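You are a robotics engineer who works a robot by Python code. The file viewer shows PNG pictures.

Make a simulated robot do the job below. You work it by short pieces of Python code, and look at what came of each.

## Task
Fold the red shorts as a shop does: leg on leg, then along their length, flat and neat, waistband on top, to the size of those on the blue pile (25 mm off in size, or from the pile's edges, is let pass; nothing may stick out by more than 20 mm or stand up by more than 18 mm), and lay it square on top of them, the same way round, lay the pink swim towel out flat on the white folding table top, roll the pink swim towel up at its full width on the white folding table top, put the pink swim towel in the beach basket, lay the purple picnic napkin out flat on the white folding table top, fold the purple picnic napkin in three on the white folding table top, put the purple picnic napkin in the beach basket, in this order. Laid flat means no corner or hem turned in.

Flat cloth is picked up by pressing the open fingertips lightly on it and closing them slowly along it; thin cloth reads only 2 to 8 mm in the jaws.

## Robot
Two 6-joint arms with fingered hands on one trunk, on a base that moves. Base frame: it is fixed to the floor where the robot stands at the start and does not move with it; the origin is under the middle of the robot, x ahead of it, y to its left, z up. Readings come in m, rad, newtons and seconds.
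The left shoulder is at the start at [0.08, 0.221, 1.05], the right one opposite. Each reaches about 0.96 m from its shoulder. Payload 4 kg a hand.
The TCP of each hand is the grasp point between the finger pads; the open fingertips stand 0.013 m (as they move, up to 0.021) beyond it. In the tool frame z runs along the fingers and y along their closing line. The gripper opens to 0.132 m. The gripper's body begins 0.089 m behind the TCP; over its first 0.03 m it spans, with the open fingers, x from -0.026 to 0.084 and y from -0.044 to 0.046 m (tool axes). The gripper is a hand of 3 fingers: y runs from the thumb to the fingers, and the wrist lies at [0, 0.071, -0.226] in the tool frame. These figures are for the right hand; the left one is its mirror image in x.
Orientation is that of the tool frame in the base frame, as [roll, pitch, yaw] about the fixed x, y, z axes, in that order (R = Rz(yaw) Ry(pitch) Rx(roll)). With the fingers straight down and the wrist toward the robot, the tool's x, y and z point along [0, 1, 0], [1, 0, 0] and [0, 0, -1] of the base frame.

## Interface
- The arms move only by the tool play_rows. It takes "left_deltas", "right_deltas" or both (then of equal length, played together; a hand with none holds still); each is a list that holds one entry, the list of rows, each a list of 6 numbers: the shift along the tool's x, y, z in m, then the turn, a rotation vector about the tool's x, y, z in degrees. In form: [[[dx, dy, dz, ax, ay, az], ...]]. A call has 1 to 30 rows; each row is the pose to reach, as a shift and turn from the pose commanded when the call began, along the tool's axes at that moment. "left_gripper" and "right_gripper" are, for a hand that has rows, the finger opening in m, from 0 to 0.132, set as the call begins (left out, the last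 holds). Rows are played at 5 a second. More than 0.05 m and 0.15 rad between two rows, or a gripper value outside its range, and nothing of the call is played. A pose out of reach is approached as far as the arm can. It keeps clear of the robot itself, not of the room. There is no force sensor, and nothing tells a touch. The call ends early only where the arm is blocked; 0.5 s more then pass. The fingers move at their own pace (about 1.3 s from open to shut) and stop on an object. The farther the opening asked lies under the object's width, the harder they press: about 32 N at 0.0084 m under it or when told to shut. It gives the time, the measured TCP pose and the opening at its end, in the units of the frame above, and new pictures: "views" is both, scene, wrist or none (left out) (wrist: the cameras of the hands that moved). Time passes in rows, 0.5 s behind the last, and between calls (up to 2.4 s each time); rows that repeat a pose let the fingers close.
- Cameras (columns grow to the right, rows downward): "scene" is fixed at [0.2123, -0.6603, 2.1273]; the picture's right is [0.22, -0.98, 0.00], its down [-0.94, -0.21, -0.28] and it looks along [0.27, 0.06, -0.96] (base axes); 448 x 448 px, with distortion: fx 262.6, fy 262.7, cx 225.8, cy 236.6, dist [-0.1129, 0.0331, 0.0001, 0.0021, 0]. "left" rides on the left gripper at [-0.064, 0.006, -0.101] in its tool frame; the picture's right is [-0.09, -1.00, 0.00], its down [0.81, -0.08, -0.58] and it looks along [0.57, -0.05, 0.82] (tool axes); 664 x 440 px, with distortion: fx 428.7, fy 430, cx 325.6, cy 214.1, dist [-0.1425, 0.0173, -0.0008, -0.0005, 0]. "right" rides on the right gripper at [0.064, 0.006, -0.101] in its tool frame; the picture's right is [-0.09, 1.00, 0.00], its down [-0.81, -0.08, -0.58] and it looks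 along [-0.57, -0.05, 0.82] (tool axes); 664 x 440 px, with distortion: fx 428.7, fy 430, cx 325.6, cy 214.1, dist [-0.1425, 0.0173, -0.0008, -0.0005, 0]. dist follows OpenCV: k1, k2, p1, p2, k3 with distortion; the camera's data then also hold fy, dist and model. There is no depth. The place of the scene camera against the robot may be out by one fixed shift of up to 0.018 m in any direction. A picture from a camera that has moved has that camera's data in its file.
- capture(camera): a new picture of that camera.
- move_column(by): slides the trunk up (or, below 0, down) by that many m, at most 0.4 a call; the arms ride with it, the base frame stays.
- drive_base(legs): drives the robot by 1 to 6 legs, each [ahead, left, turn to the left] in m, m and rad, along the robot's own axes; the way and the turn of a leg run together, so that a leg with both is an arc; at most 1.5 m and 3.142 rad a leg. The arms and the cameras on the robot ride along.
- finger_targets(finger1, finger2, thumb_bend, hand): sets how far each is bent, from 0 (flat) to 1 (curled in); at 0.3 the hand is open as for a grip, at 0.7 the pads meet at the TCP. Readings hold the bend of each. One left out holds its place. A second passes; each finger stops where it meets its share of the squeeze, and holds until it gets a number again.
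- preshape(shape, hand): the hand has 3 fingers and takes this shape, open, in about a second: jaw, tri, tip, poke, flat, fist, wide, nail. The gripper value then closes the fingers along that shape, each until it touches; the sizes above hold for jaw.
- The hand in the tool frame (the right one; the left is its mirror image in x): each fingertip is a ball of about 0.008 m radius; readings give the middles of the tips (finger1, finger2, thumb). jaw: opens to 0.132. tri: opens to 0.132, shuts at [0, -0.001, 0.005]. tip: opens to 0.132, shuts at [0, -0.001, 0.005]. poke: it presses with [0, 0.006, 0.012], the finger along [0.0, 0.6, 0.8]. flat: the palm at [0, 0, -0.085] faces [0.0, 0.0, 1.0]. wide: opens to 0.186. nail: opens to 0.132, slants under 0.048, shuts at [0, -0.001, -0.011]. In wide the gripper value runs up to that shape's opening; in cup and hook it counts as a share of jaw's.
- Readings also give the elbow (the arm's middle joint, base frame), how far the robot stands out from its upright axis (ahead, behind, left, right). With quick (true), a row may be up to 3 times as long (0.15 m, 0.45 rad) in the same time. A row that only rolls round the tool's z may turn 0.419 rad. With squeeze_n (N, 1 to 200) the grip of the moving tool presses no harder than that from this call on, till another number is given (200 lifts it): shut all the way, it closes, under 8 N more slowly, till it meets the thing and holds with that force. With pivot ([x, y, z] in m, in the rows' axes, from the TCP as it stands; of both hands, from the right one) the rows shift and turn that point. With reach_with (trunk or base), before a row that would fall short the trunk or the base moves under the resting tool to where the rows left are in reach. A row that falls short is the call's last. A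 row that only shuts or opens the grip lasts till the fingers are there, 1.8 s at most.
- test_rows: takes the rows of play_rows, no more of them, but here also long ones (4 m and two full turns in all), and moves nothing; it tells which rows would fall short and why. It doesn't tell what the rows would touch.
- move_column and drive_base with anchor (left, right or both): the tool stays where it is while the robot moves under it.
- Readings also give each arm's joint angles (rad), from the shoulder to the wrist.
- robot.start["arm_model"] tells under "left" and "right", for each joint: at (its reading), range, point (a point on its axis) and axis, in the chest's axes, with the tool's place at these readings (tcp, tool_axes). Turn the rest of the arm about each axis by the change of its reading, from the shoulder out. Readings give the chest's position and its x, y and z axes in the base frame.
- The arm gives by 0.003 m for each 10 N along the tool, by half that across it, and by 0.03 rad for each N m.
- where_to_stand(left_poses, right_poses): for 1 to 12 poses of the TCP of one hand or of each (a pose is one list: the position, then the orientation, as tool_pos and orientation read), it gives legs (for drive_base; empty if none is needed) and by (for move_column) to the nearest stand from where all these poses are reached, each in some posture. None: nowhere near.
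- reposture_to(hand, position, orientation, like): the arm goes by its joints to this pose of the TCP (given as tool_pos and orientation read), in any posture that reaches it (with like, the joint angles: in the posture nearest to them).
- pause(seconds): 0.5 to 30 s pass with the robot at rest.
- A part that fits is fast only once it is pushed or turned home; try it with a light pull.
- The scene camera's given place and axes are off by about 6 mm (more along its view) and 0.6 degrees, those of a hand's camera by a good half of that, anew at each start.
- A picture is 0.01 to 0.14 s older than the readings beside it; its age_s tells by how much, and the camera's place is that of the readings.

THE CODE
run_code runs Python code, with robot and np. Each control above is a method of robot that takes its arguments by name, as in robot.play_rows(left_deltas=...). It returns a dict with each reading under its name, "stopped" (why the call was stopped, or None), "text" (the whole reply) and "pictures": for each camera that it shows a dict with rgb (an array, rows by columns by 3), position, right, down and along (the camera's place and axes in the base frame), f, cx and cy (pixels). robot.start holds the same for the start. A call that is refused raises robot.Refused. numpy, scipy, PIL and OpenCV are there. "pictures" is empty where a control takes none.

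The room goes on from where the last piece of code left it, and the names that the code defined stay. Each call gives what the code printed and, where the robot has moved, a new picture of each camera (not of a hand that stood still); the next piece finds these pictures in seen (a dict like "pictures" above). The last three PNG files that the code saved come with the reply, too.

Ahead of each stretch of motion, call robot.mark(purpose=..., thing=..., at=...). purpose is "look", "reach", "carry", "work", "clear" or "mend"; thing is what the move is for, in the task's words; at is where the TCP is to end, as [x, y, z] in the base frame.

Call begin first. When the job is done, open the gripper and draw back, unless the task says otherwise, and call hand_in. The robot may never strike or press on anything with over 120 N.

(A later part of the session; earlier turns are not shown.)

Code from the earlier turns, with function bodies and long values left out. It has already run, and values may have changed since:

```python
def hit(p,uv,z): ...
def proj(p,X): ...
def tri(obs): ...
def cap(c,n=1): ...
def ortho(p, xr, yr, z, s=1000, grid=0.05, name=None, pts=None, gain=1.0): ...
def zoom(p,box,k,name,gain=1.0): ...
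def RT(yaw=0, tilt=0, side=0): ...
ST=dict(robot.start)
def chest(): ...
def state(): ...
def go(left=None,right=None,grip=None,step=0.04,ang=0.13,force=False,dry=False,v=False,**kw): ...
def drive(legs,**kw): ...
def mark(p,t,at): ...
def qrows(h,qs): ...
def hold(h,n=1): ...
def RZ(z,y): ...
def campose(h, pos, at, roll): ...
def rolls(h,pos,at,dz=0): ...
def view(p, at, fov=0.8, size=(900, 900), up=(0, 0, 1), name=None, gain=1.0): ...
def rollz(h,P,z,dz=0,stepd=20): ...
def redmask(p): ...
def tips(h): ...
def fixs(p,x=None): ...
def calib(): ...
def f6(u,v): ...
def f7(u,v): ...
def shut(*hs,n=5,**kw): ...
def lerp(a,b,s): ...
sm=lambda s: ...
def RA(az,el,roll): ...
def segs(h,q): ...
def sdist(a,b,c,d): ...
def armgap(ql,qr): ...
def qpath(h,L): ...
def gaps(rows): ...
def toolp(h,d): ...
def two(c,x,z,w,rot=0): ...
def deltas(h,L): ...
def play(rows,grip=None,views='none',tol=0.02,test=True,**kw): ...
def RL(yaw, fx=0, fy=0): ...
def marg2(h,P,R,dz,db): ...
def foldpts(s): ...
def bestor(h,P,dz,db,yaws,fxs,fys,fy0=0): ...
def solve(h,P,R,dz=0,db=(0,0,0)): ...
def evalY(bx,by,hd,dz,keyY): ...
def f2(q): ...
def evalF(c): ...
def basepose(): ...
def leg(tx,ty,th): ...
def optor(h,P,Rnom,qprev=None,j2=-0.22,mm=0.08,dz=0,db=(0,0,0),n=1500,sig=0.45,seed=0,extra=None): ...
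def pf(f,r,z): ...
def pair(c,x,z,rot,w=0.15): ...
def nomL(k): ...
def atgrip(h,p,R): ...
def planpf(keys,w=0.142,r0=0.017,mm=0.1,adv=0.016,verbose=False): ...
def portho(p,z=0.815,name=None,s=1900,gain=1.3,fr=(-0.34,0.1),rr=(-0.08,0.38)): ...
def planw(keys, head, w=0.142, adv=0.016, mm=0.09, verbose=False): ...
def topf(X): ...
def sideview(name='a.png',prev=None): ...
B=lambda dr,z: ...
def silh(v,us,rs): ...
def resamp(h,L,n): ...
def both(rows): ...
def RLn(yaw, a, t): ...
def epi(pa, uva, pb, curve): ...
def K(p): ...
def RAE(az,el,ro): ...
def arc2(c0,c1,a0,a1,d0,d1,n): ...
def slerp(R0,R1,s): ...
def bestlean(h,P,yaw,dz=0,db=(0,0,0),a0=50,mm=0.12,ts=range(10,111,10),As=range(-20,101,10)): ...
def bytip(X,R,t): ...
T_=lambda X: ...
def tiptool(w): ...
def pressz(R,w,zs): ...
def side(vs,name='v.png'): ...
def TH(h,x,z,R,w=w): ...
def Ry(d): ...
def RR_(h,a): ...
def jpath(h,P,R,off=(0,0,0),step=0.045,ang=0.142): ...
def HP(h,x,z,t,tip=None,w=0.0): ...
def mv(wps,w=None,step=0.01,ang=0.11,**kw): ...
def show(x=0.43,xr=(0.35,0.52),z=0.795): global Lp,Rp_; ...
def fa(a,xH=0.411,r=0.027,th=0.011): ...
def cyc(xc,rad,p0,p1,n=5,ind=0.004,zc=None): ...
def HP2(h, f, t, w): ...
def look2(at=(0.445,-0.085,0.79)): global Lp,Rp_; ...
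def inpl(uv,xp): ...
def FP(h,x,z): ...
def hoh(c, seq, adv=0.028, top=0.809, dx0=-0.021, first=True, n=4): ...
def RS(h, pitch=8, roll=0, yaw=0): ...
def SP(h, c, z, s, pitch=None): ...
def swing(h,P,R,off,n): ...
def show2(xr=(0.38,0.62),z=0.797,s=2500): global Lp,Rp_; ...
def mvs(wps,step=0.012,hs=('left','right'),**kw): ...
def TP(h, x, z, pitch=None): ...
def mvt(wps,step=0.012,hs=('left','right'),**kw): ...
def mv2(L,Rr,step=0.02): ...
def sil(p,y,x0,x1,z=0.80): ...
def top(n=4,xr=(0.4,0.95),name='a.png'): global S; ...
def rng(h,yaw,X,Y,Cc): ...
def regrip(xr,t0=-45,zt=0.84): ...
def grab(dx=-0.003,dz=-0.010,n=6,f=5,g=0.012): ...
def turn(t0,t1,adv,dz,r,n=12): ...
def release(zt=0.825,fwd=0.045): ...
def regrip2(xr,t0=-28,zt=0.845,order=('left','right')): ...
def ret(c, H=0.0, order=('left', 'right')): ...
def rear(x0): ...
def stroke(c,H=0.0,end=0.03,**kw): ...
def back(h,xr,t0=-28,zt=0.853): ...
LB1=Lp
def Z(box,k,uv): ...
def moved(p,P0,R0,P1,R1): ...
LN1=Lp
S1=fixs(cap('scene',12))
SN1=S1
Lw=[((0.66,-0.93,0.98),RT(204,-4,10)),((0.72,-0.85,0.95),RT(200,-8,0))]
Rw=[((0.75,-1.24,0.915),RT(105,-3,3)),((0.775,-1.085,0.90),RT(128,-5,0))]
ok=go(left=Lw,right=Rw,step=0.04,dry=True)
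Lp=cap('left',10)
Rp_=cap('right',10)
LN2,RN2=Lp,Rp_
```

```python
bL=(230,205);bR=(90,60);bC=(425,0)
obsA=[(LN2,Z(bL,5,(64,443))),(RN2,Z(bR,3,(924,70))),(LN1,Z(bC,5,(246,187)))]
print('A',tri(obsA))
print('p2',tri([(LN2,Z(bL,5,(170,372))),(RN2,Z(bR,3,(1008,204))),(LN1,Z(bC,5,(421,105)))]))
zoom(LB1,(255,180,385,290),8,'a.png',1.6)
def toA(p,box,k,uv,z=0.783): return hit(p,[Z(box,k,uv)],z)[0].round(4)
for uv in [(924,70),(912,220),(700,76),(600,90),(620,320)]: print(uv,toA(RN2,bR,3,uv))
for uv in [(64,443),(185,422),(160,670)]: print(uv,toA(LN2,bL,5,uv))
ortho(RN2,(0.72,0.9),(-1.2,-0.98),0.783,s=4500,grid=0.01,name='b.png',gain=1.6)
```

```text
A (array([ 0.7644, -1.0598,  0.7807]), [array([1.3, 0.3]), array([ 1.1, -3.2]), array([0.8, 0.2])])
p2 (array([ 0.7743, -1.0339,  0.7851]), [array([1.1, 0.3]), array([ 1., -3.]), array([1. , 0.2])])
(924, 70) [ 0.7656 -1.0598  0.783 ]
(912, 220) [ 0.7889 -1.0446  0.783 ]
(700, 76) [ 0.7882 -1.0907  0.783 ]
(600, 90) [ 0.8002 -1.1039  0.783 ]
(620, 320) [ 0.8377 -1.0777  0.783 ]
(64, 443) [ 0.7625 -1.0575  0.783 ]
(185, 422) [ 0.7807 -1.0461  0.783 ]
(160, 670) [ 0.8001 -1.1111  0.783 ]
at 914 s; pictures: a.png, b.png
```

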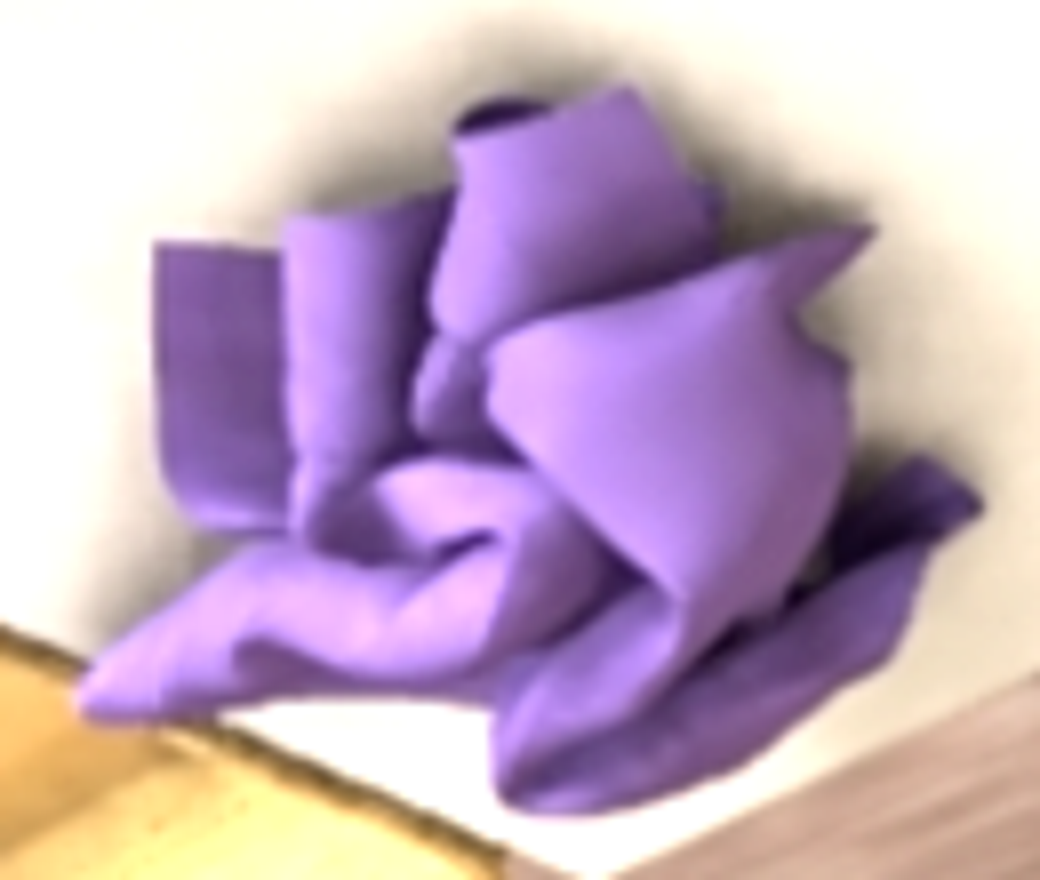

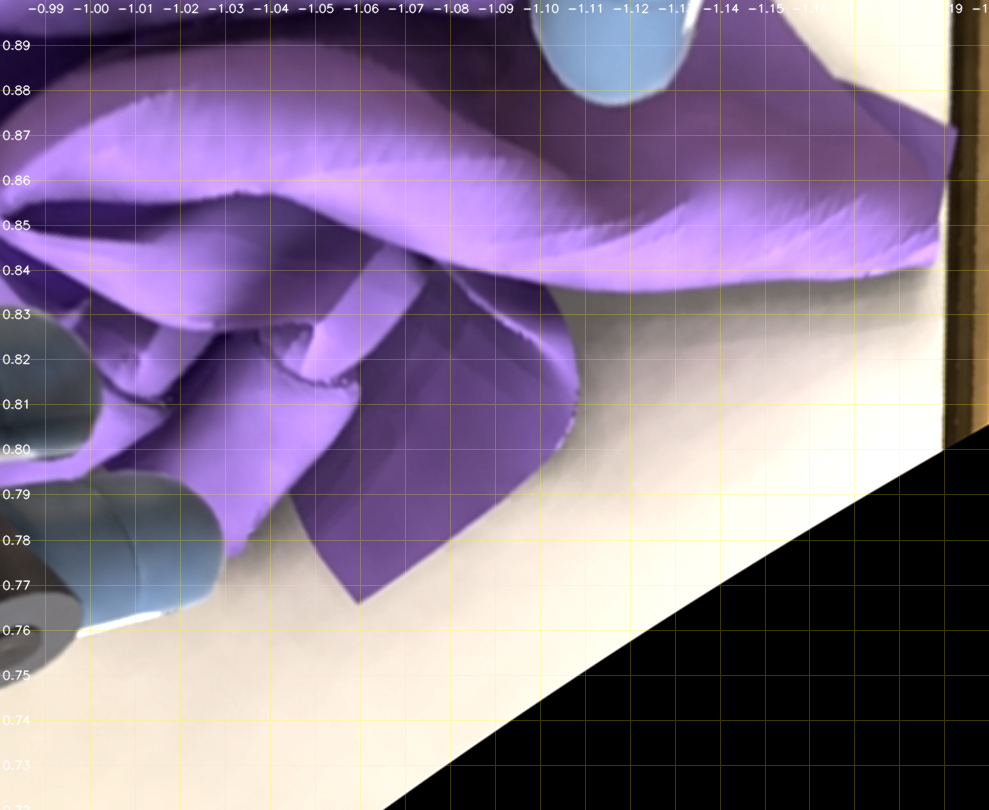

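```python
bB=(255,180)
for n,a,b_ in [('B',(450,87),(628,85)),('B hem1 (pleat top)',(279,198),(452,135)),('B hem2',(605,205),(722,195)),('C',(770,183),(878,230)),('D1',(908,440),(925,457)),('D2',(987,475),(985,508)),('lobe',(402,420),(483,360))]:
    print(n,tri([(LN2,Z(bL,5,a)),(LB1,Z(bB,8,b_))]))
for n,a,b_ in [('B',(450,87),(0.795,-0.963)),('C',(770,183),(0.847,-0.966)),('pl',(279,198),(0.777,-0.985))]:
    uv=proj(SN1,np.array([b_[0],b_[1],0.79]))
    print(n,tri([(LN2,Z(bL,5,a)),(SN1,uv)]))
```

```text
B (array([ 0.7901, -0.9597,  0.7909]), [array([-0.1,  0.1]), array([ 0.1, -0. ])])
B hem1 (pleat top) (array([ 0.771, -0.982,  0.799]), [array([ 0.2, -0.2]), array([-0.1,  0.1])])
B hem2 (array([ 0.8286, -0.9782,  0.7826]), [array([-0.1,  0. ]), array([0.1, 0. ])])
C (array([ 0.8481, -0.9595,  0.7905]), [array([ 0.1, -0.1]), array([-0.1,  0. ])])
D1 (array([ 0.9061, -1.005 ,  0.789 ]), [array([ 0.4, -0.2]), array([-0.3,  0. ])])
D2 (array([ 0.9242, -1.0064,  0.7918]), [array([ 0.4, -0.1]), array([-0.2, -0. ])])
lobe (array([ 0.7962, -1.0008,  0.8216]), [array([-1.1,  1.1]), array([ 0.8, -0.4])])
B (array([ 0.7949, -0.9637,  0.7851]), [array([2.3, 1.3]), array([-0.1,  0.4])])
C (array([ 0.8549, -0.9682,  0.7773]), [array([-1.9, -0.4]), array([-0.1, -0.3])])
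pl (array([ 0.772 , -0.9826,  0.7991]), [array([1.2, 0.7]), array([-0.1,  0.2])])
at 914 s; pictures: none, as the robot has not moved
```

```python
A_=np.array([0.7647,-1.059]);eu=np.array([np.cos(np.radians(-53)),np.sin(np.radians(-53))]);ev=np.array([-eu[1],eu[0]])
c=A_+0.027*eu+0.015*ev;print(c)
print(tips('right'),tiptool(0.03))
```

```text
[ 0.7929 -1.0715]
[[ 0.7417 -1.0619  0.8897]
 [ 0.7617 -1.0477  0.89  ]
 [ 0.799  -1.1143  0.8975]] [[ 0.012   0.0228  0.0066]
 [-0.012   0.0228  0.0066]
 [ 0.     -0.0235  0.0048]]
at 914 s; pictures: none, as the robot has not moved
```

```python
mark('reach','purple picnic napkin',(c[0],c[1],0.794))
Ra=RT(127,1)
go(right=[((c[0],c[1],0.83),Ra),((c[0],c[1],0.803),Ra)],step=[0.03,0.014],grip={'right':0.03},squeeze_n=14)
state();print(tips('right'),ST['right_fingertips'])
Lp=cap('left',2);Rp_=cap('right',2)
view(Lp,(0.79,-1.06,0.80),0.3,size=(900,700),name='w.png',gain=1.4)
```

```text
left [ 0.7191 -0.8504  0.9492] err [-0.0009 -0.0004 -0.0008] rot err 0.4 w 0.0697 q [-0.38  0.5   0.    1.89 -0.52 -1.68 -2.66]
right [ 0.7915 -1.0709  0.8028] err [-0.0014  0.0006 -0.0002] rot err 0.1 w 0.03 q [-0.23  0.61  0.    1.25 -0.61 -1.56 -2.08]
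base [0.1037, -0.9331, -0.0] chest [0.1042, -0.9271, 1.2498] t 916.0
[[ 0.768  -1.0606  0.7989]
 [ 0.787  -1.0455  0.798 ]
 [ 0.8055 -1.0905  0.7985]] [[0.0125, 0.0223, 0.0043], [-0.0117, 0.0229, 0.0052], [0.0006, -0.0242, 0.0039]]
at 916 s; pictures: scene, right, w.png
```

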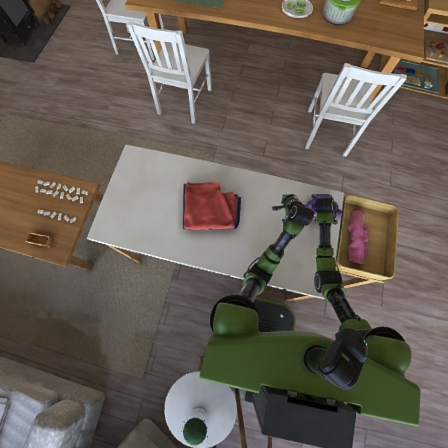

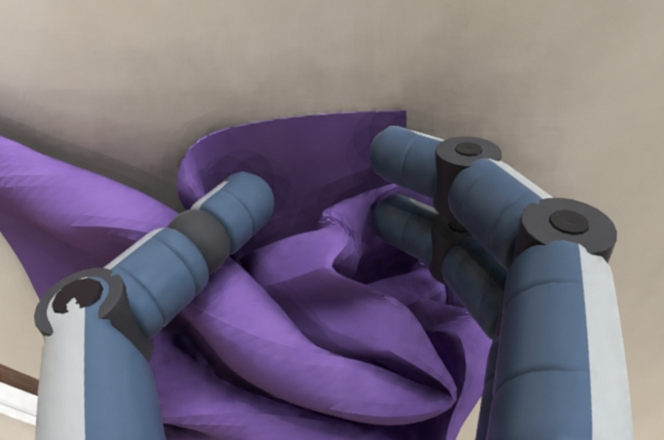

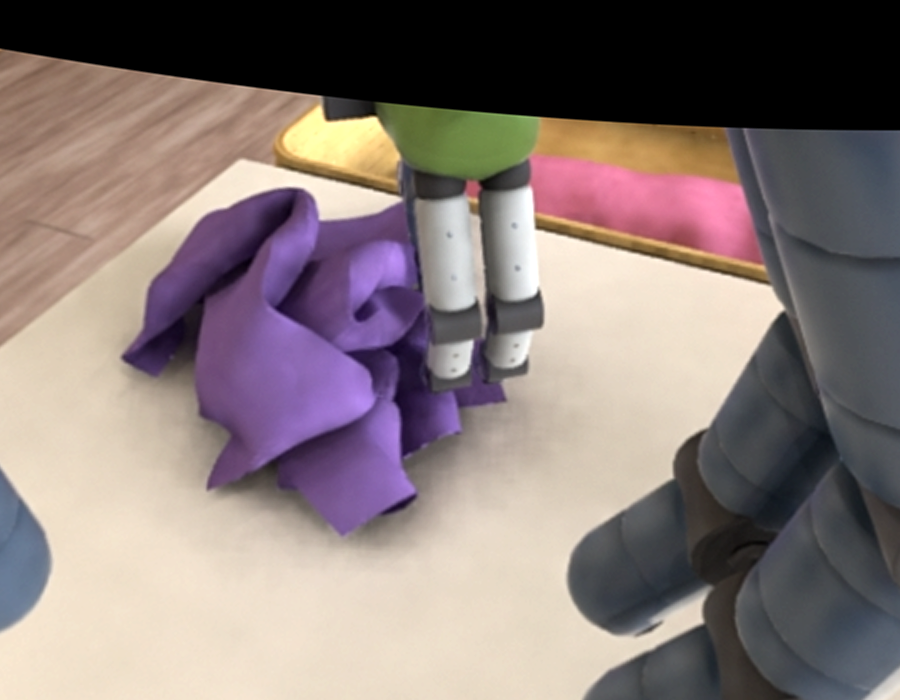

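```python
c2=A_+0.028*eu+0.012*ev+np.array([0.0012,-0.0005])
Ra=RT(146,1)
c1=c2-0.004*ev
go(right=[((c1[0],c1[1],0.806),RT(140,1)),((c1[0],c1[1],0.799),Ra),((c2[0],c2[1],0.7965),Ra)],step=0.01)
state();print(tips('right'),ST['right_fingertips'])
Lp=cap('left',2);Rp_=cap('right',2)
view(Lp,(0.79,-1.06,0.80),0.3,size=(900,700),name='w.png',gain=1.4)
```

```text
left [ 0.7193 -0.8505  0.9486] err [-0.0007 -0.0005 -0.0014] rot err 0.4 w 0.0697 q [-0.38  0.5   0.    1.88 -0.52 -1.68 -2.66]
right [ 0.7935 -1.0729  0.7977] err [0.0012 0.0017 0.0012] rot err 0.4 w 0.03 q [-0.2   0.56  0.    1.34 -0.48 -1.4  -2.38]
base [0.1037, -0.9331, -0.0] chest [0.1042, -0.9271, 1.2498] t 917.3
[[ 0.768  -1.0707  0.7938]
 [ 0.781  -1.0503  0.7928]
 [ 0.8131 -1.087   0.7934]] [[0.0125, 0.0223, 0.0043], [-0.0117, 0.0229, 0.0052], [0.0006, -0.0242, 0.0039]]
at 917 s; pictures: scene, right, w.png
```

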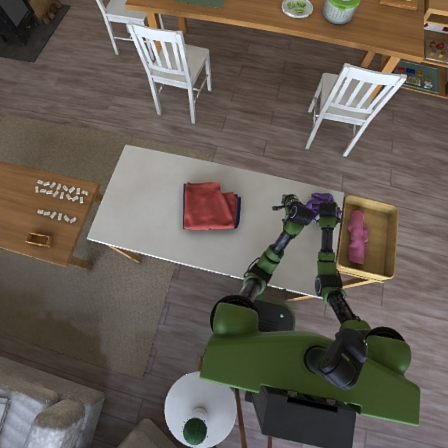

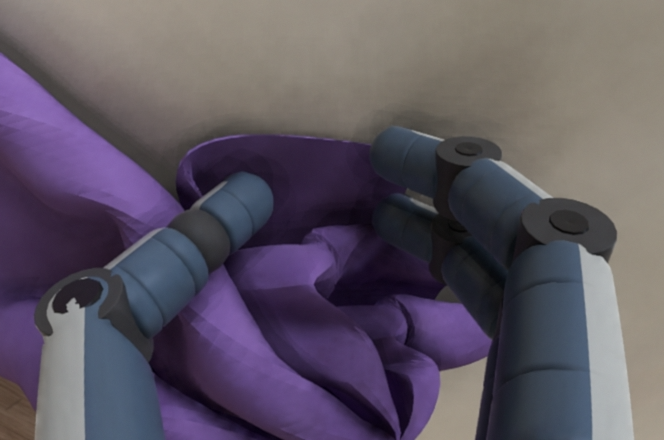

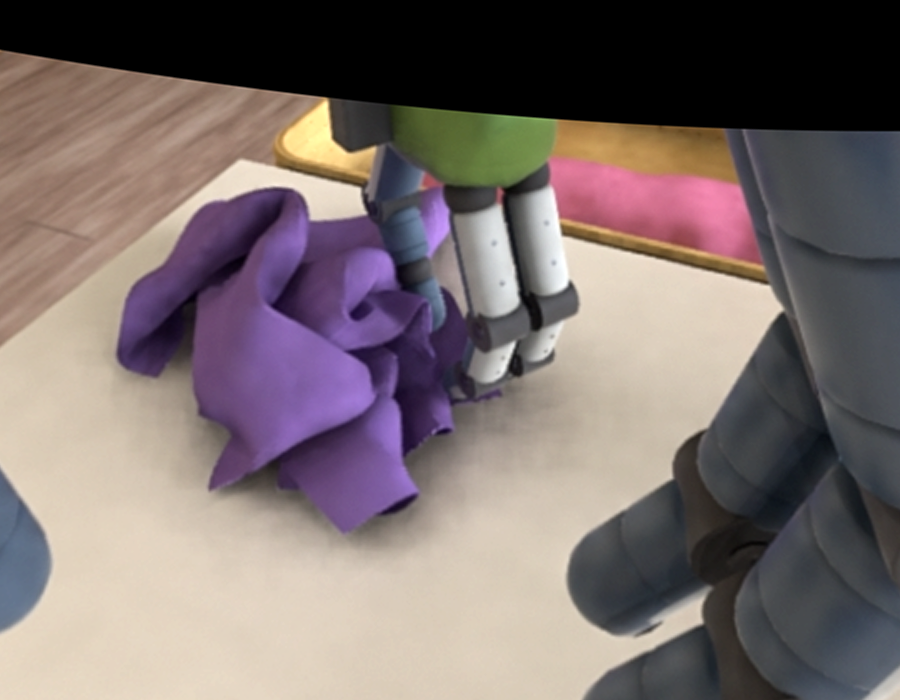

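```python
mark('work','purple picnic napkin',(c2[0],c2[1],0.792))
go(right=[((c2[0]+0.0005,c2[1]-0.001,0.7915),Ra)],step=0.01)
print(tips('right'),ST['right_fingertips'])
shut('right',n=5,squeeze_n=14)
state();print(tips('right'))
Lp=cap('left',2);Rp_=cap('right',2)
view(Lp,(0.79,-1.06,0.80),0.3,size=(900,700),name='w.png',gain=1.4)
zoom(Rp_,(170,70,500,320),3,'b.png',1.8)
```

```text
[[ 0.7682 -1.0726  0.7907]
 [ 0.7813 -1.0522  0.7899]
 [ 0.8134 -1.0879  0.7905]] [[0.0125, 0.0223, 0.0043], [-0.0117, 0.0229, 0.0052], [-0.0002, -0.0237, 0.004]]
right w 0.0 [[0.0121, 0.0051, 0.006], [-0.012, 0.0115, 0.0056], [-0.0008, -0.0059, 0.0038]]
left [ 0.7187 -0.8506  0.949 ] err [-0.0013 -0.0006 -0.001 ] rot err 0.4 w 0.0697 q [-0.38  0.5   0.    1.88 -0.52 -1.68 -2.66]
right [ 0.7942 -1.075   0.7962] err [0.0014 0.0006 0.0047] rot err 0.4 w 0.0 q [-0.2   0.55  0.    1.33 -0.48 -1.39 -2.38]
base [0.1037, -0.9331, -0.0] chest [0.102, -0.9279, 1.2507] t 919.9
[[ 0.7831 -1.0821  0.7902]
 [ 0.7914 -1.0586  0.7908]
 [ 0.7995 -1.0776  0.7923]]
at 920 s; pictures: scene, right, w.png, b.png
```

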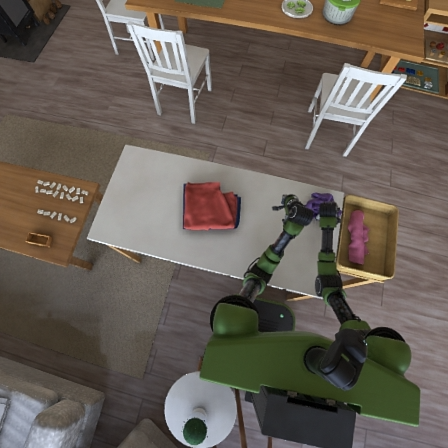

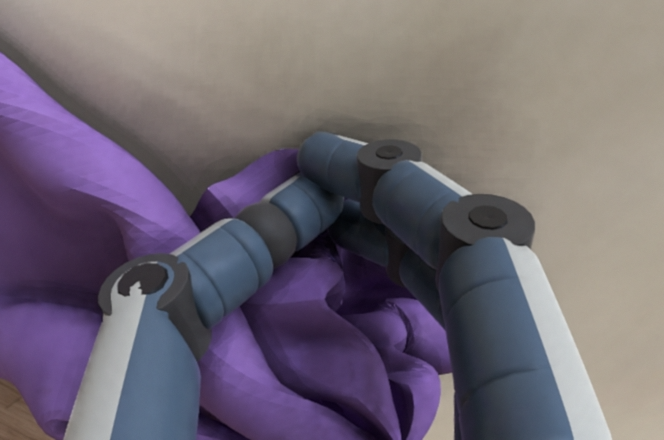

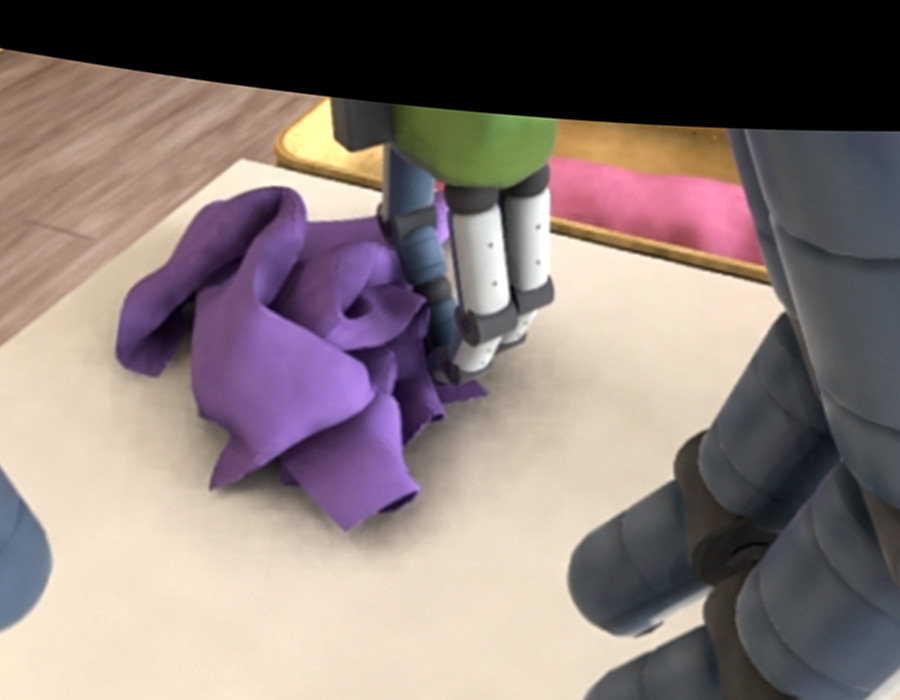

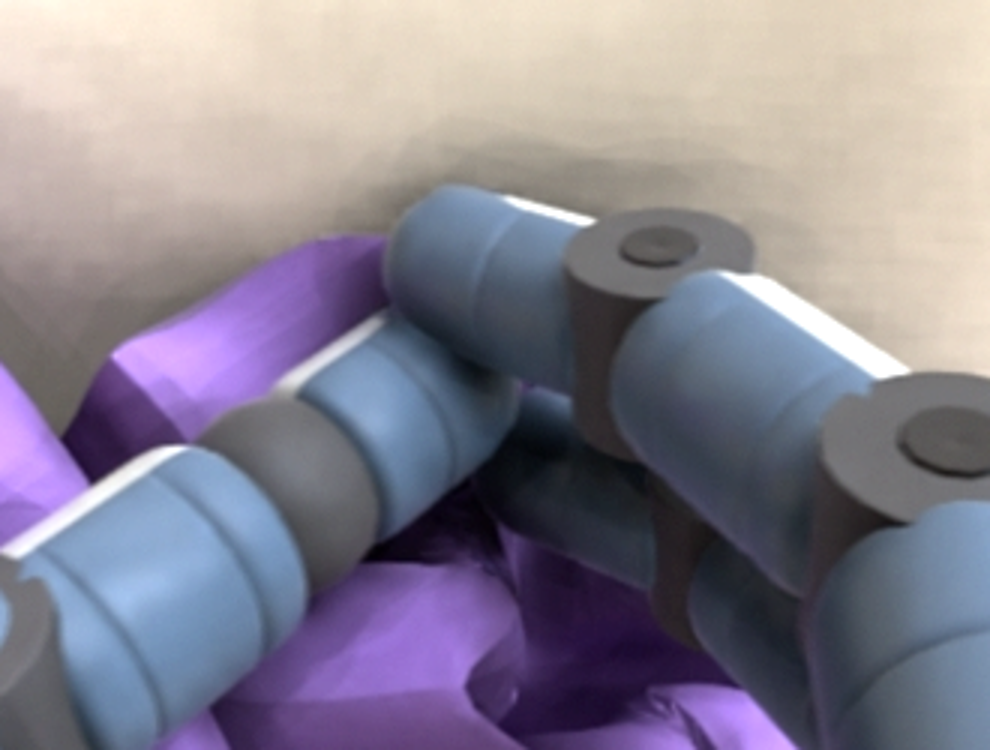

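```python
mark('work','purple picnic napkin',(0.76,-1.08,0.86))
go(right=[((c2[0],c2[1]-0.001,0.80),Ra),((c2[0]-0.012,c2[1]-0.002,0.825),Ra)],step=[0.006,0.012])
state();print(tips('right'),ST['right_fingertips'])
Lp=cap('left',2);Rp_=cap('right',2)
view(Lp,(0.79,-1.06,0.80),0.3,size=(900,700),name='w.png',gain=1.4)
zoom(Rp_,(170,70,500,320),3,'b.png',1.8)
```

```text
left [ 0.7192 -0.8506  0.9488] err [-0.0008 -0.0006 -0.0012] rot err 0.4 w 0.0697 q [-0.38  0.5   0.    1.88 -0.52 -1.68 -2.66]
right [ 0.7806 -1.0754  0.825 ] err [0.0003 0.0012 0.    ] rot err 0.4 w 0.0 q [-0.2   0.54  0.    1.45 -0.47 -1.48 -2.42]
base [0.1037, -0.9331, -0.0] chest [0.1024, -0.9291, 1.25] t 922.1
[[ 0.7715 -1.0837  0.82  ]
 [ 0.7806 -1.062   0.8214]
 [ 0.7818 -1.0764  0.8217]] [[0.012, 0.0027, 0.005], [-0.0111, 0.0075, 0.0038], [0.0002, -0.0016, 0.0033]]
at 923 s; pictures: scene, right, w.png, b.png
```

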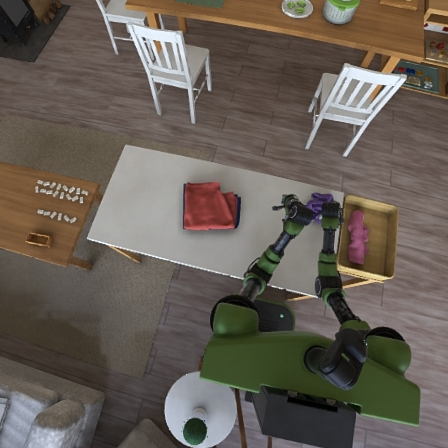

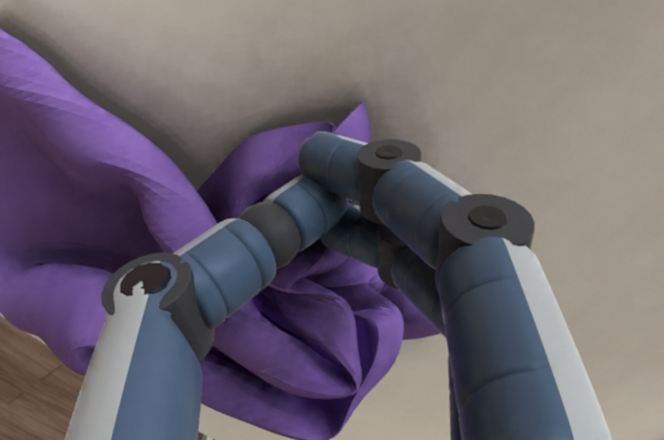

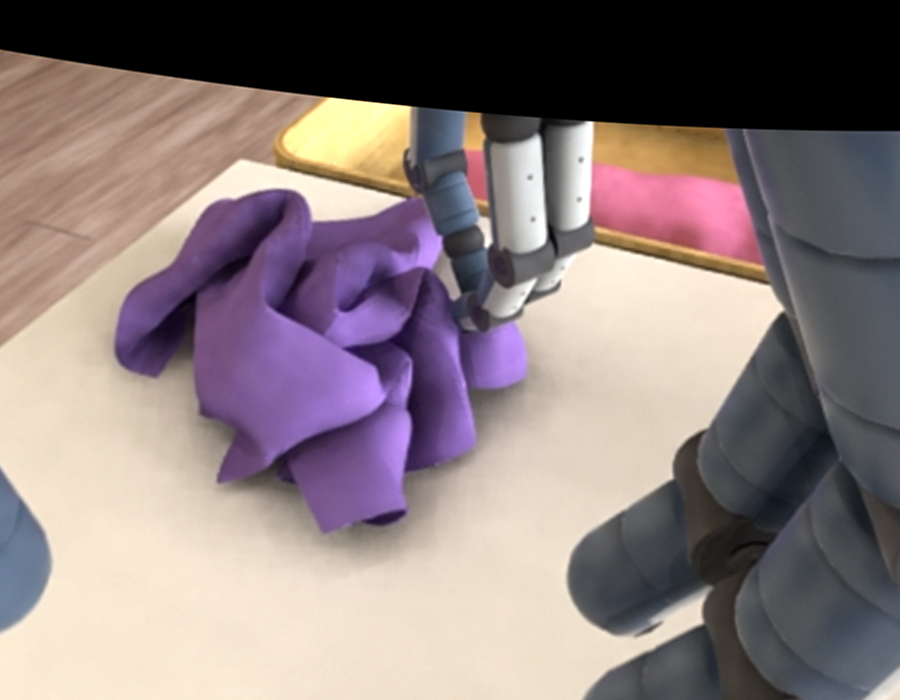

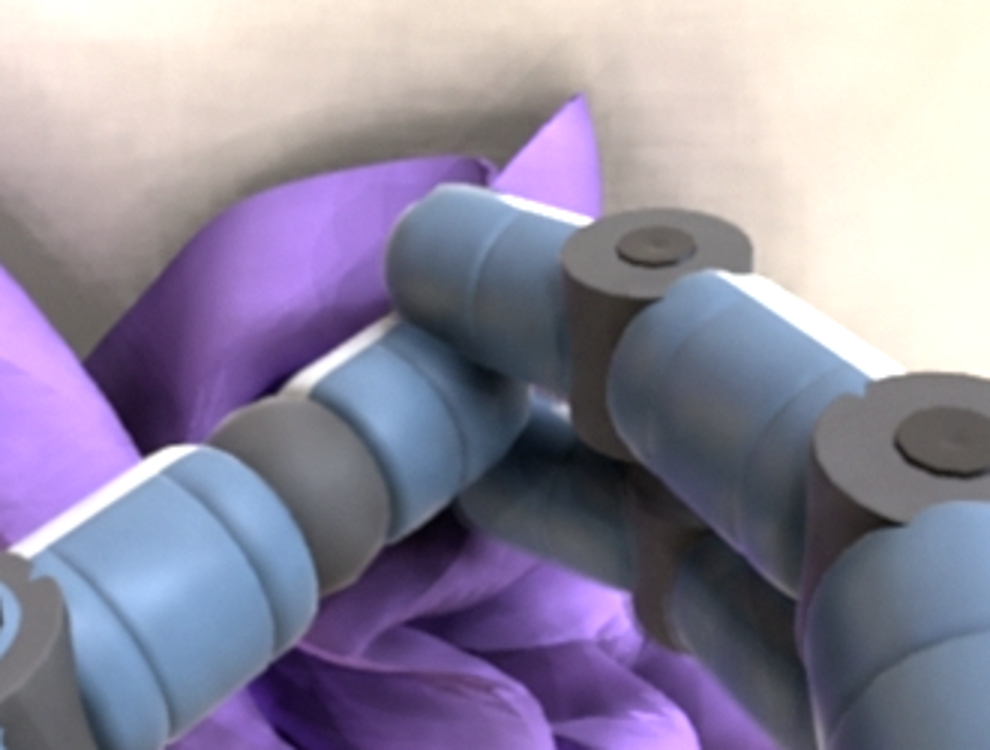

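```python
mark('work','purple picnic napkin',(0.66,-1.03,1.0))
Rw=[((0.755,-1.07,0.88),RT(150,0)),((0.68,-1.04,1.0),RT(158,-12))]
Lw=[((0.70,-0.83,0.95),RT(198,-8,3)),((0.64,-0.77,0.96),RT(196,-10,12))]
ok=go(left=Lw,right=Rw,step=[0.014,0.02],dry=True)
if ok:
    go(left=Lw,right=Rw,step=[0.014,0.02])
    state();print(ST['right_fingertips'])
    Lp=cap('left',2);Rp_=cap('right',2)
    view(Lp,(0.72,-1.04,0.87),0.7,size=(1000,800),name='w.png',gain=1.4)
```

```text
chk left n 13 margin 0.23 elbowz 0.89 jump 0.05 qend [-0.14  0.27  0.    2.32 -0.17 -1.7  -2.77]  []
chk right n 13 margin 0.21 elbowz 0.93 jump 0.07 qend [-0.37  0.49  0.    2.1  -0.59 -1.8  -2.76]  []
left [ 0.637  -0.7702  0.9569] err [-0.003  -0.0002 -0.0031] rot err 0.2 w 0.0697 q [-0.14  0.24  0.    2.34 -0.17 -1.69 -2.76]
right [ 0.6803 -1.0406  0.998 ] err [ 0.0003 -0.0006 -0.002 ] rot err 0.1 w 0.0 q [-0.37  0.48  0.    2.11 -0.59 -1.79 -2.76]
base [0.1037, -0.9331, -0.0] chest [0.1019, -0.9287, 1.2499] t 926.6
[[0.0118, 0.0029, 0.0057], [-0.0123, 0.0063, 0.0028], [-0.0001, -0.0012, 0.0017]]
at 927 s; pictures: scene, right, left, w.png
```

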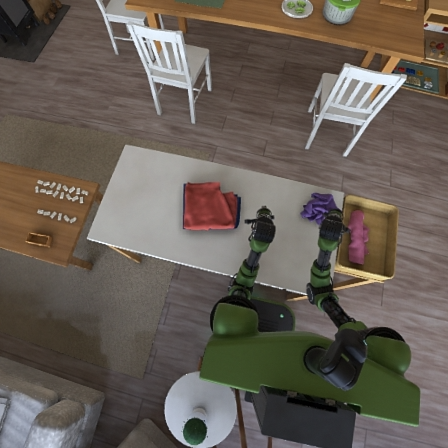

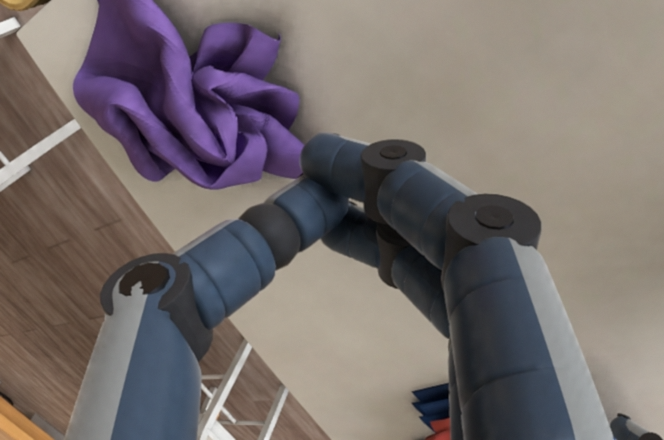

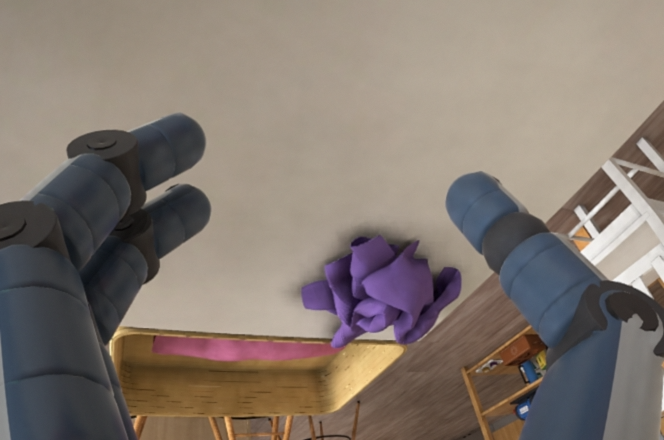

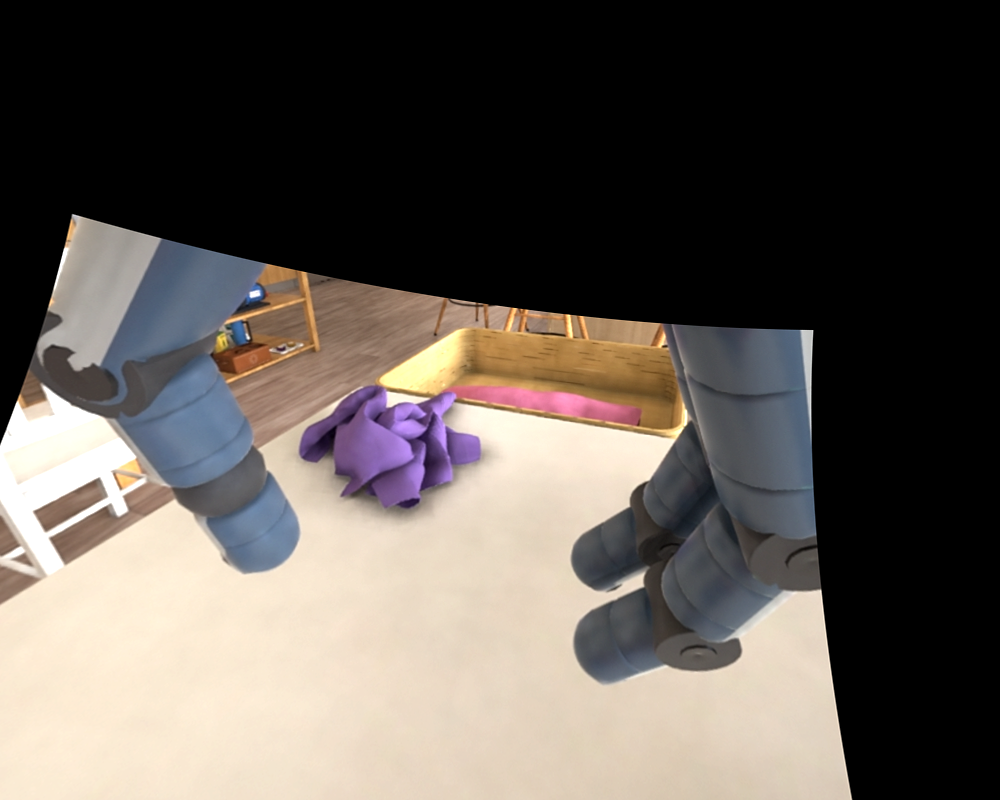

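```python
Lp=cap('left',10);Rp_=cap('right',10);LN3,RN3=Lp,Rp_
zoom(Lp,(285,220,475,360),5.5,'a.png',1.7)
zoom(Rp_,(60,0,330,200),4,'b.png',1.7)
S1=fixs(cap('scene',12));SN3=S1
ortho(S1,(0.7,1.0),(-1.23,-0.9),0.79,s=3000,name='c.png',gain=1.4)
```

```text
at 927 s; pictures: a.png, b.png, c.png
```

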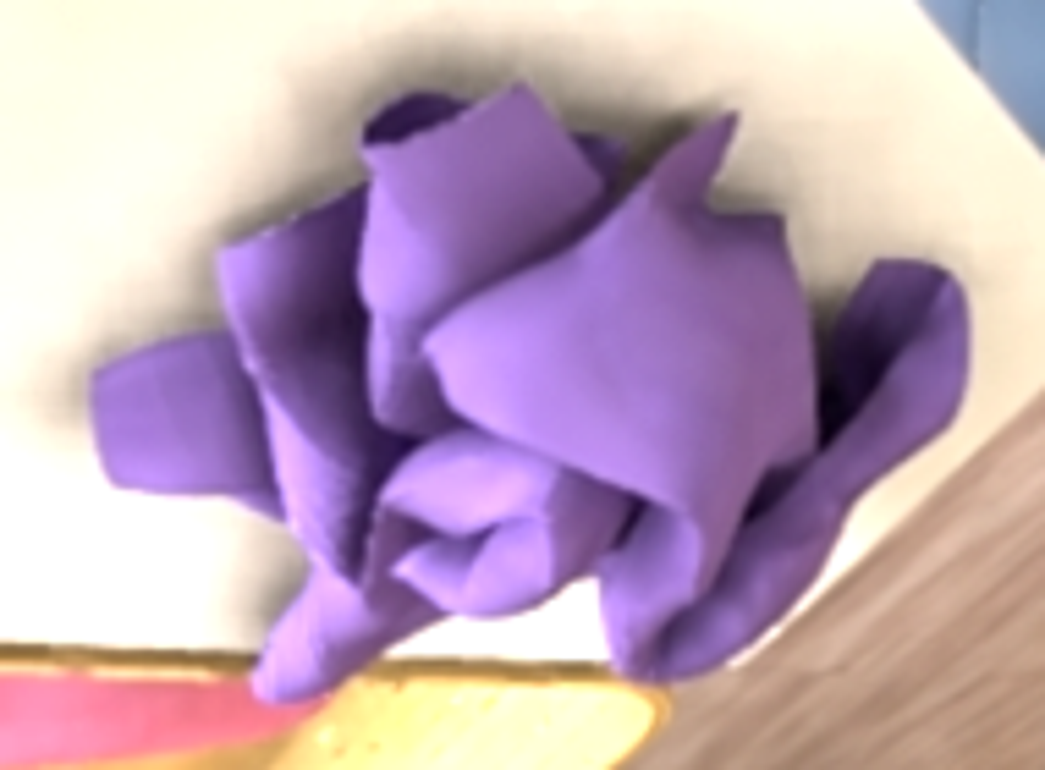

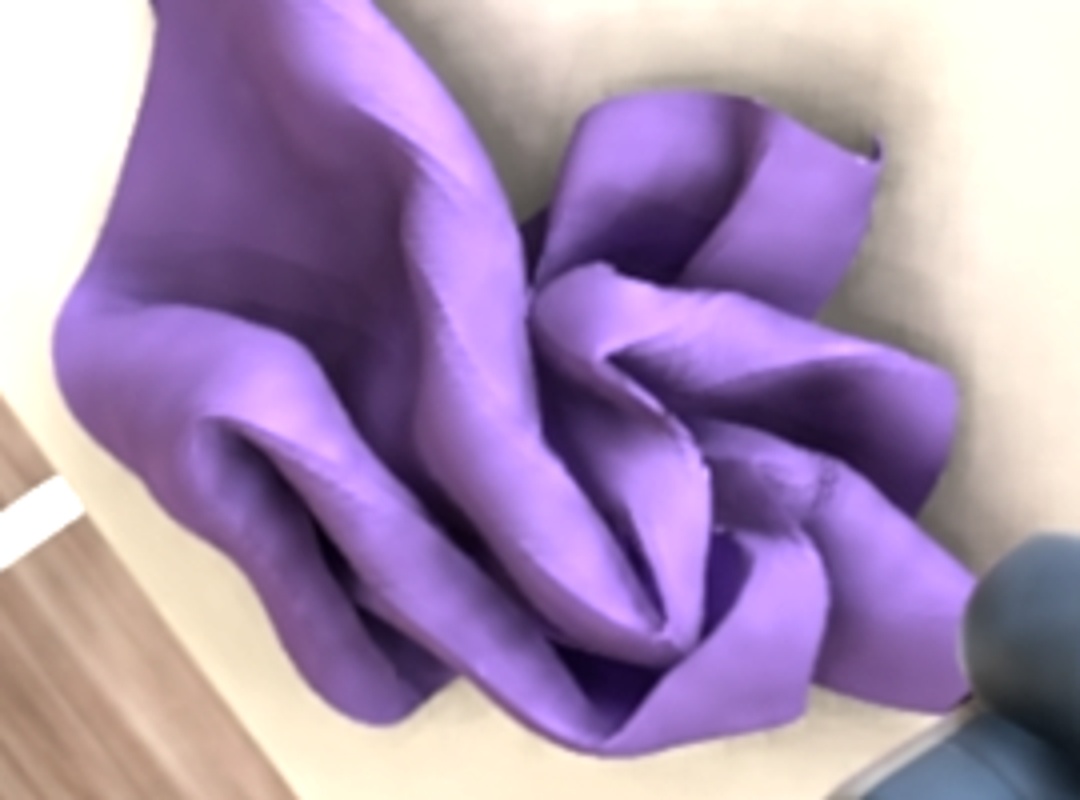

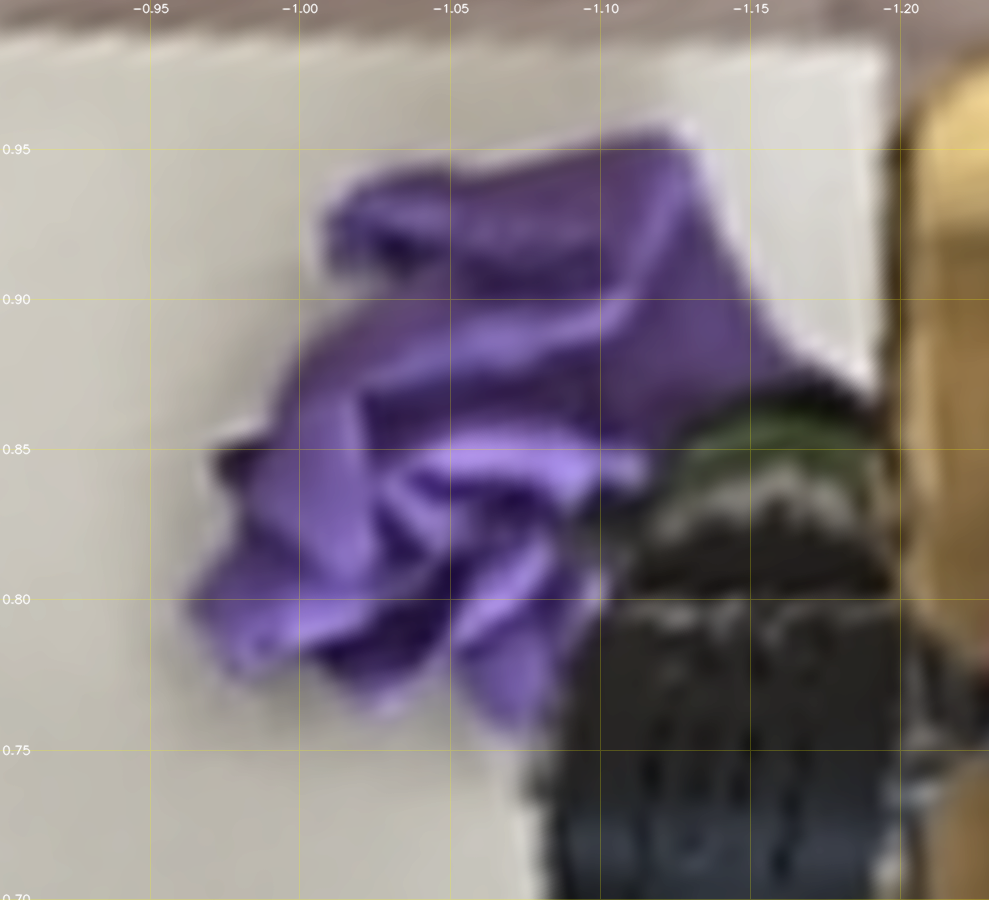

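```python
bL=(285,220);bR=(60,0)
print(tri([(LN3,Z(bL,5.5,(92,378))),(RN3,Z(bR,4,(877,160)))]))
print(tri([(LN3,Z(bL,5.5,(92,378))),(RN3,Z(bR,4,(880,135)))]))
cv=[Z(bR,4,u) for u in [(540,280),(560,180),(590,110),(640,92),(700,90),(760,100),(865,160)]]
for u in [(95,430),(105,485),(160,490),(230,492)]: print(u,epi(LN3,Z(bL,5.5,u),RN3,cv))
cv=[Z(bR,4,u) for u in [(875,170),(855,240),(830,290),(815,315)]]
for u in [(130,355),(170,340),(222,330)]: print(u,epi(LN3,Z(bL,5.5,u),RN3,cv))
print('p2',tri([(LN3,Z(bL,5.5,(218,250))),(RN3,Z(bR,4,(955,385)))]))
ortho(RN3,(0.72,0.9),(-1.2,-0.95),0.795,s=4000,grid=0.01,name='b.png',gain=1.6)
```

```text
(array([ 0.7542, -1.0669,  0.7885]), [array([1.6, 0.6]), array([ 2.1, -1.6])])
(array([ 0.754 , -1.0702,  0.7858]), [array([0.3, 0.1]), array([ 0.4, -0.3])])
(95, 430) (array([ 0.753, -1.069,  0.799]), np.float64(2.6))
(105, 485) (array([ 0.756, -1.076,  0.807]), np.float64(0.2))
(160, 490) (array([ 0.774, -1.091,  0.798]), np.float64(0.0))
(230, 492) (array([ 0.794, -1.098,  0.793]), np.float64(0.0))
(130, 355) (array([ 0.76 , -1.064,  0.783]), np.float64(0.3))
(170, 340) (array([ 0.767, -1.058,  0.783]), np.float64(0.2))
(222, 330) (array([ 0.775, -1.052,  0.785]), np.float64(0.2))
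p2 (array([ 0.7635, -1.0226,  0.7873]), [array([0.8, 0.3]), array([ 0.9, -0.7])])
at 927 s; pictures: b.png
```

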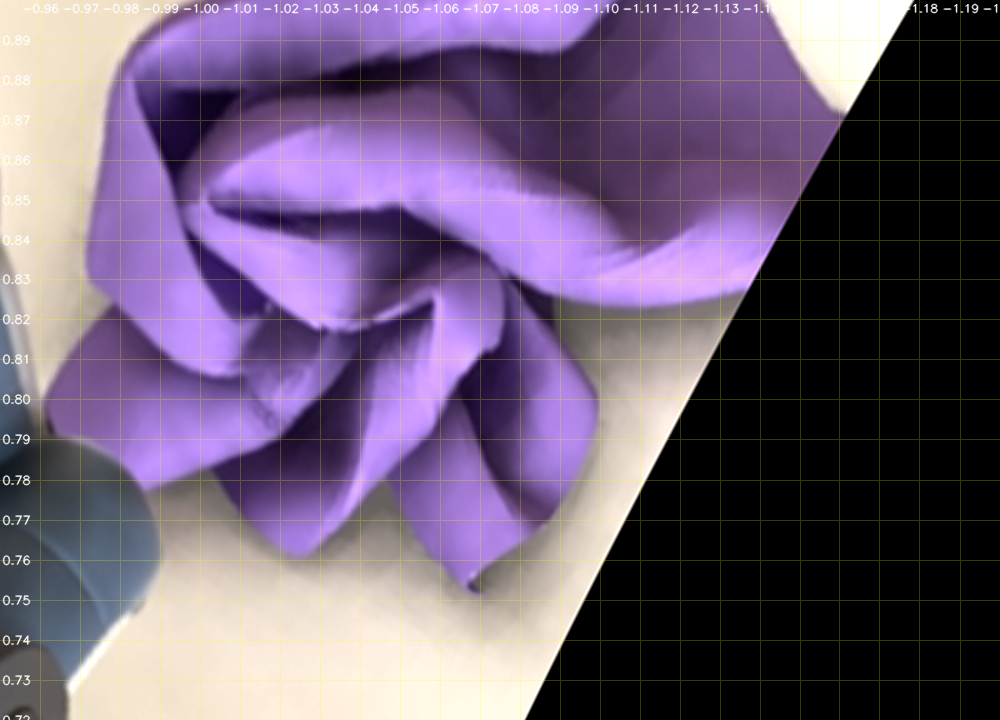

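```python
c2=np.array([0.773,-1.072]);Ra=RT(135,1)
mark('mend','purple picnic napkin',(c2[0],c2[1],0.795))
go(right=[((0.765,-1.07,0.86),RT(138,-1)),((c2[0],c2[1],0.822),Ra)],step=[0.04,0.02],grip={'right':0.034})
state();print(tips('right'),ST['right_fingertips'])
Lp=cap('left',2);Rp_=cap('right',4)
T_=tips('right')
ortho(Rp_,(0.73,0.85),(-1.14,-1.0),0.795,s=6500,grid=0.01,name='b.png',gain=1.7,pts=[t[:2] for t in T_])
```

```text
left [ 0.6371 -0.7697  0.9569] err [-0.0029  0.0003 -0.0031] rot err 0.3 w 0.0697 q [-0.14  0.24  0.    2.34 -0.16 -1.69 -2.76]
right [ 0.7726 -1.0721  0.8211] err [-0.0004 -0.0001 -0.0009] rot err 0.2 w 0.0329 q [-0.22  0.55  0.    1.43 -0.56 -1.56 -2.24]
base [0.1037, -0.9331, -0.0] chest [0.102, -0.9287, 1.25] t 928.7
[[ 0.7466 -1.0625  0.8151]
 [ 0.7635 -1.0456  0.8157]
 [ 0.7901 -1.0909  0.8169]] [[0.0116, 0.0251, 0.0064], [-0.0123, 0.0251, 0.0058], [0.0009, -0.0257, 0.0038]]
at 929 s; pictures: scene, right, b.png
```

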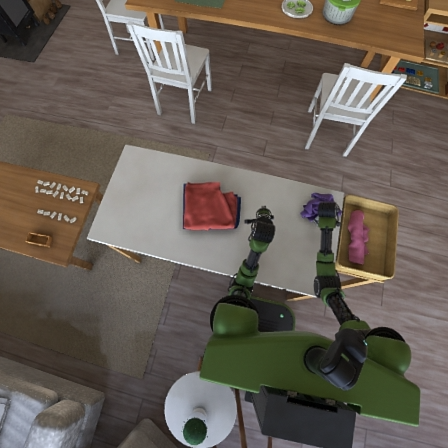

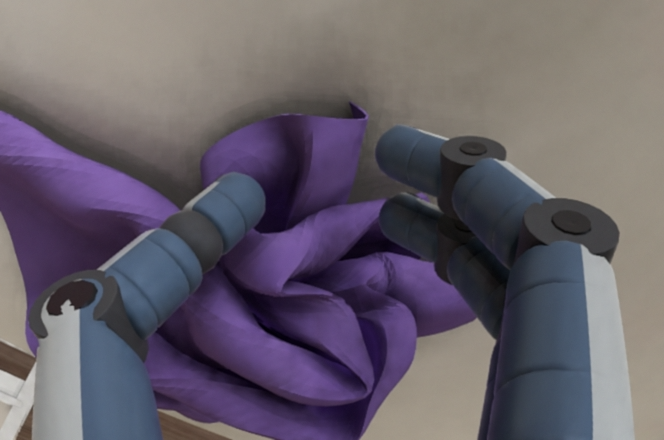

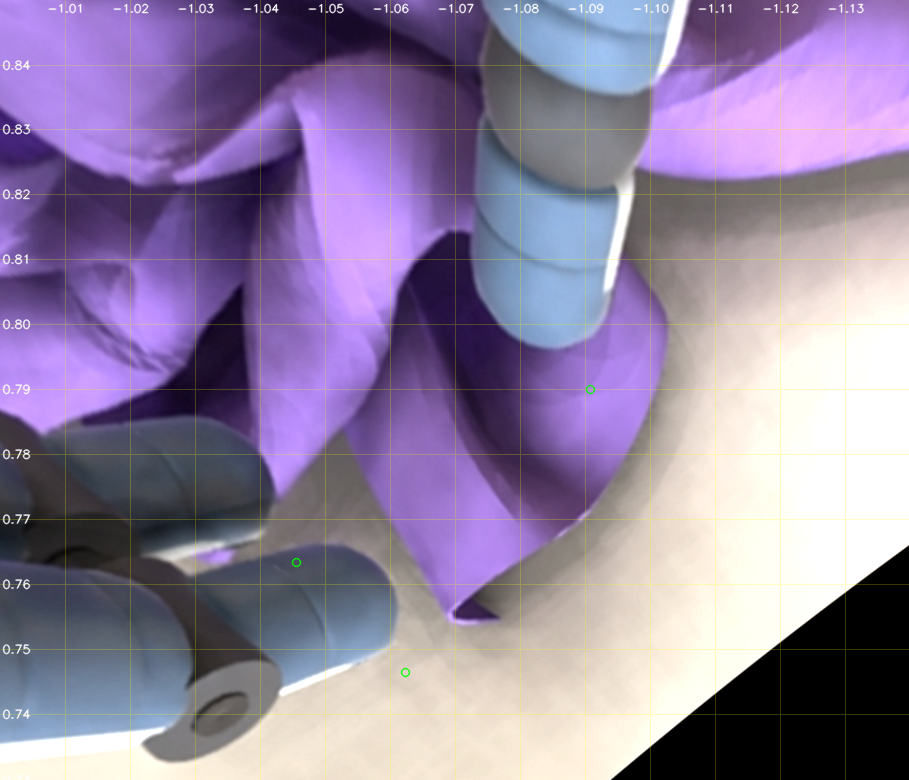

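```python
Rp_=cap('right',10);RN4=Rp_
zoom(Rp_,(180,80,420,260),4.5,'b.png',2.0)
for a,b_ in [((755,98),(289,113)),((880,135),(350,101)),((868,165),(366,118)),((590,110),(203,157))]:
    print(tri([(RN3,Z(bR,4,a)),(RN4,b_)]))
cv=[Z(bR,4,u) for u in [(765,105),(765,150),(735,210),(680,280)]]
for u in [(307,130),(307,160),(298,195),(288,225)]: print(u,epi(RN4,u,RN3,cv))
Lp=cap('left',10)
zoom(Lp,(285,220,475,360),5.5,'a.png',1.7)
```

```text
(array([ 0.774 , -1.0866,  0.7829]), [array([ 0.1, -0.2]), array([-0. ,  0.3])])
(array([ 0.7606, -1.0692,  0.7698]), [array([ 0.1, -0.2]), array([-0. ,  0.4])])
(array([ 0.7572, -1.0669,  0.7897]), [array([ 0.4, -0.6]), array([-0.2,  1.5])])
(array([ 0.8104, -1.1003,  0.7762]), [array([-1. ,  0.2]), array([ 1.6, -1.4])])
(307, 130) (array([ 0.771, -1.08 ,  0.793]), np.float64(0.2))
(307, 160) (array([ 0.78 , -1.074,  0.793]), np.float64(0.2))
(298, 195) (array([ 0.793, -1.068,  0.794]), np.float64(0.7))
(288, 225) (array([ 0.799, -1.065,  0.801]), np.float64(8.6))
at 929 s; pictures: b.png, a.png
```

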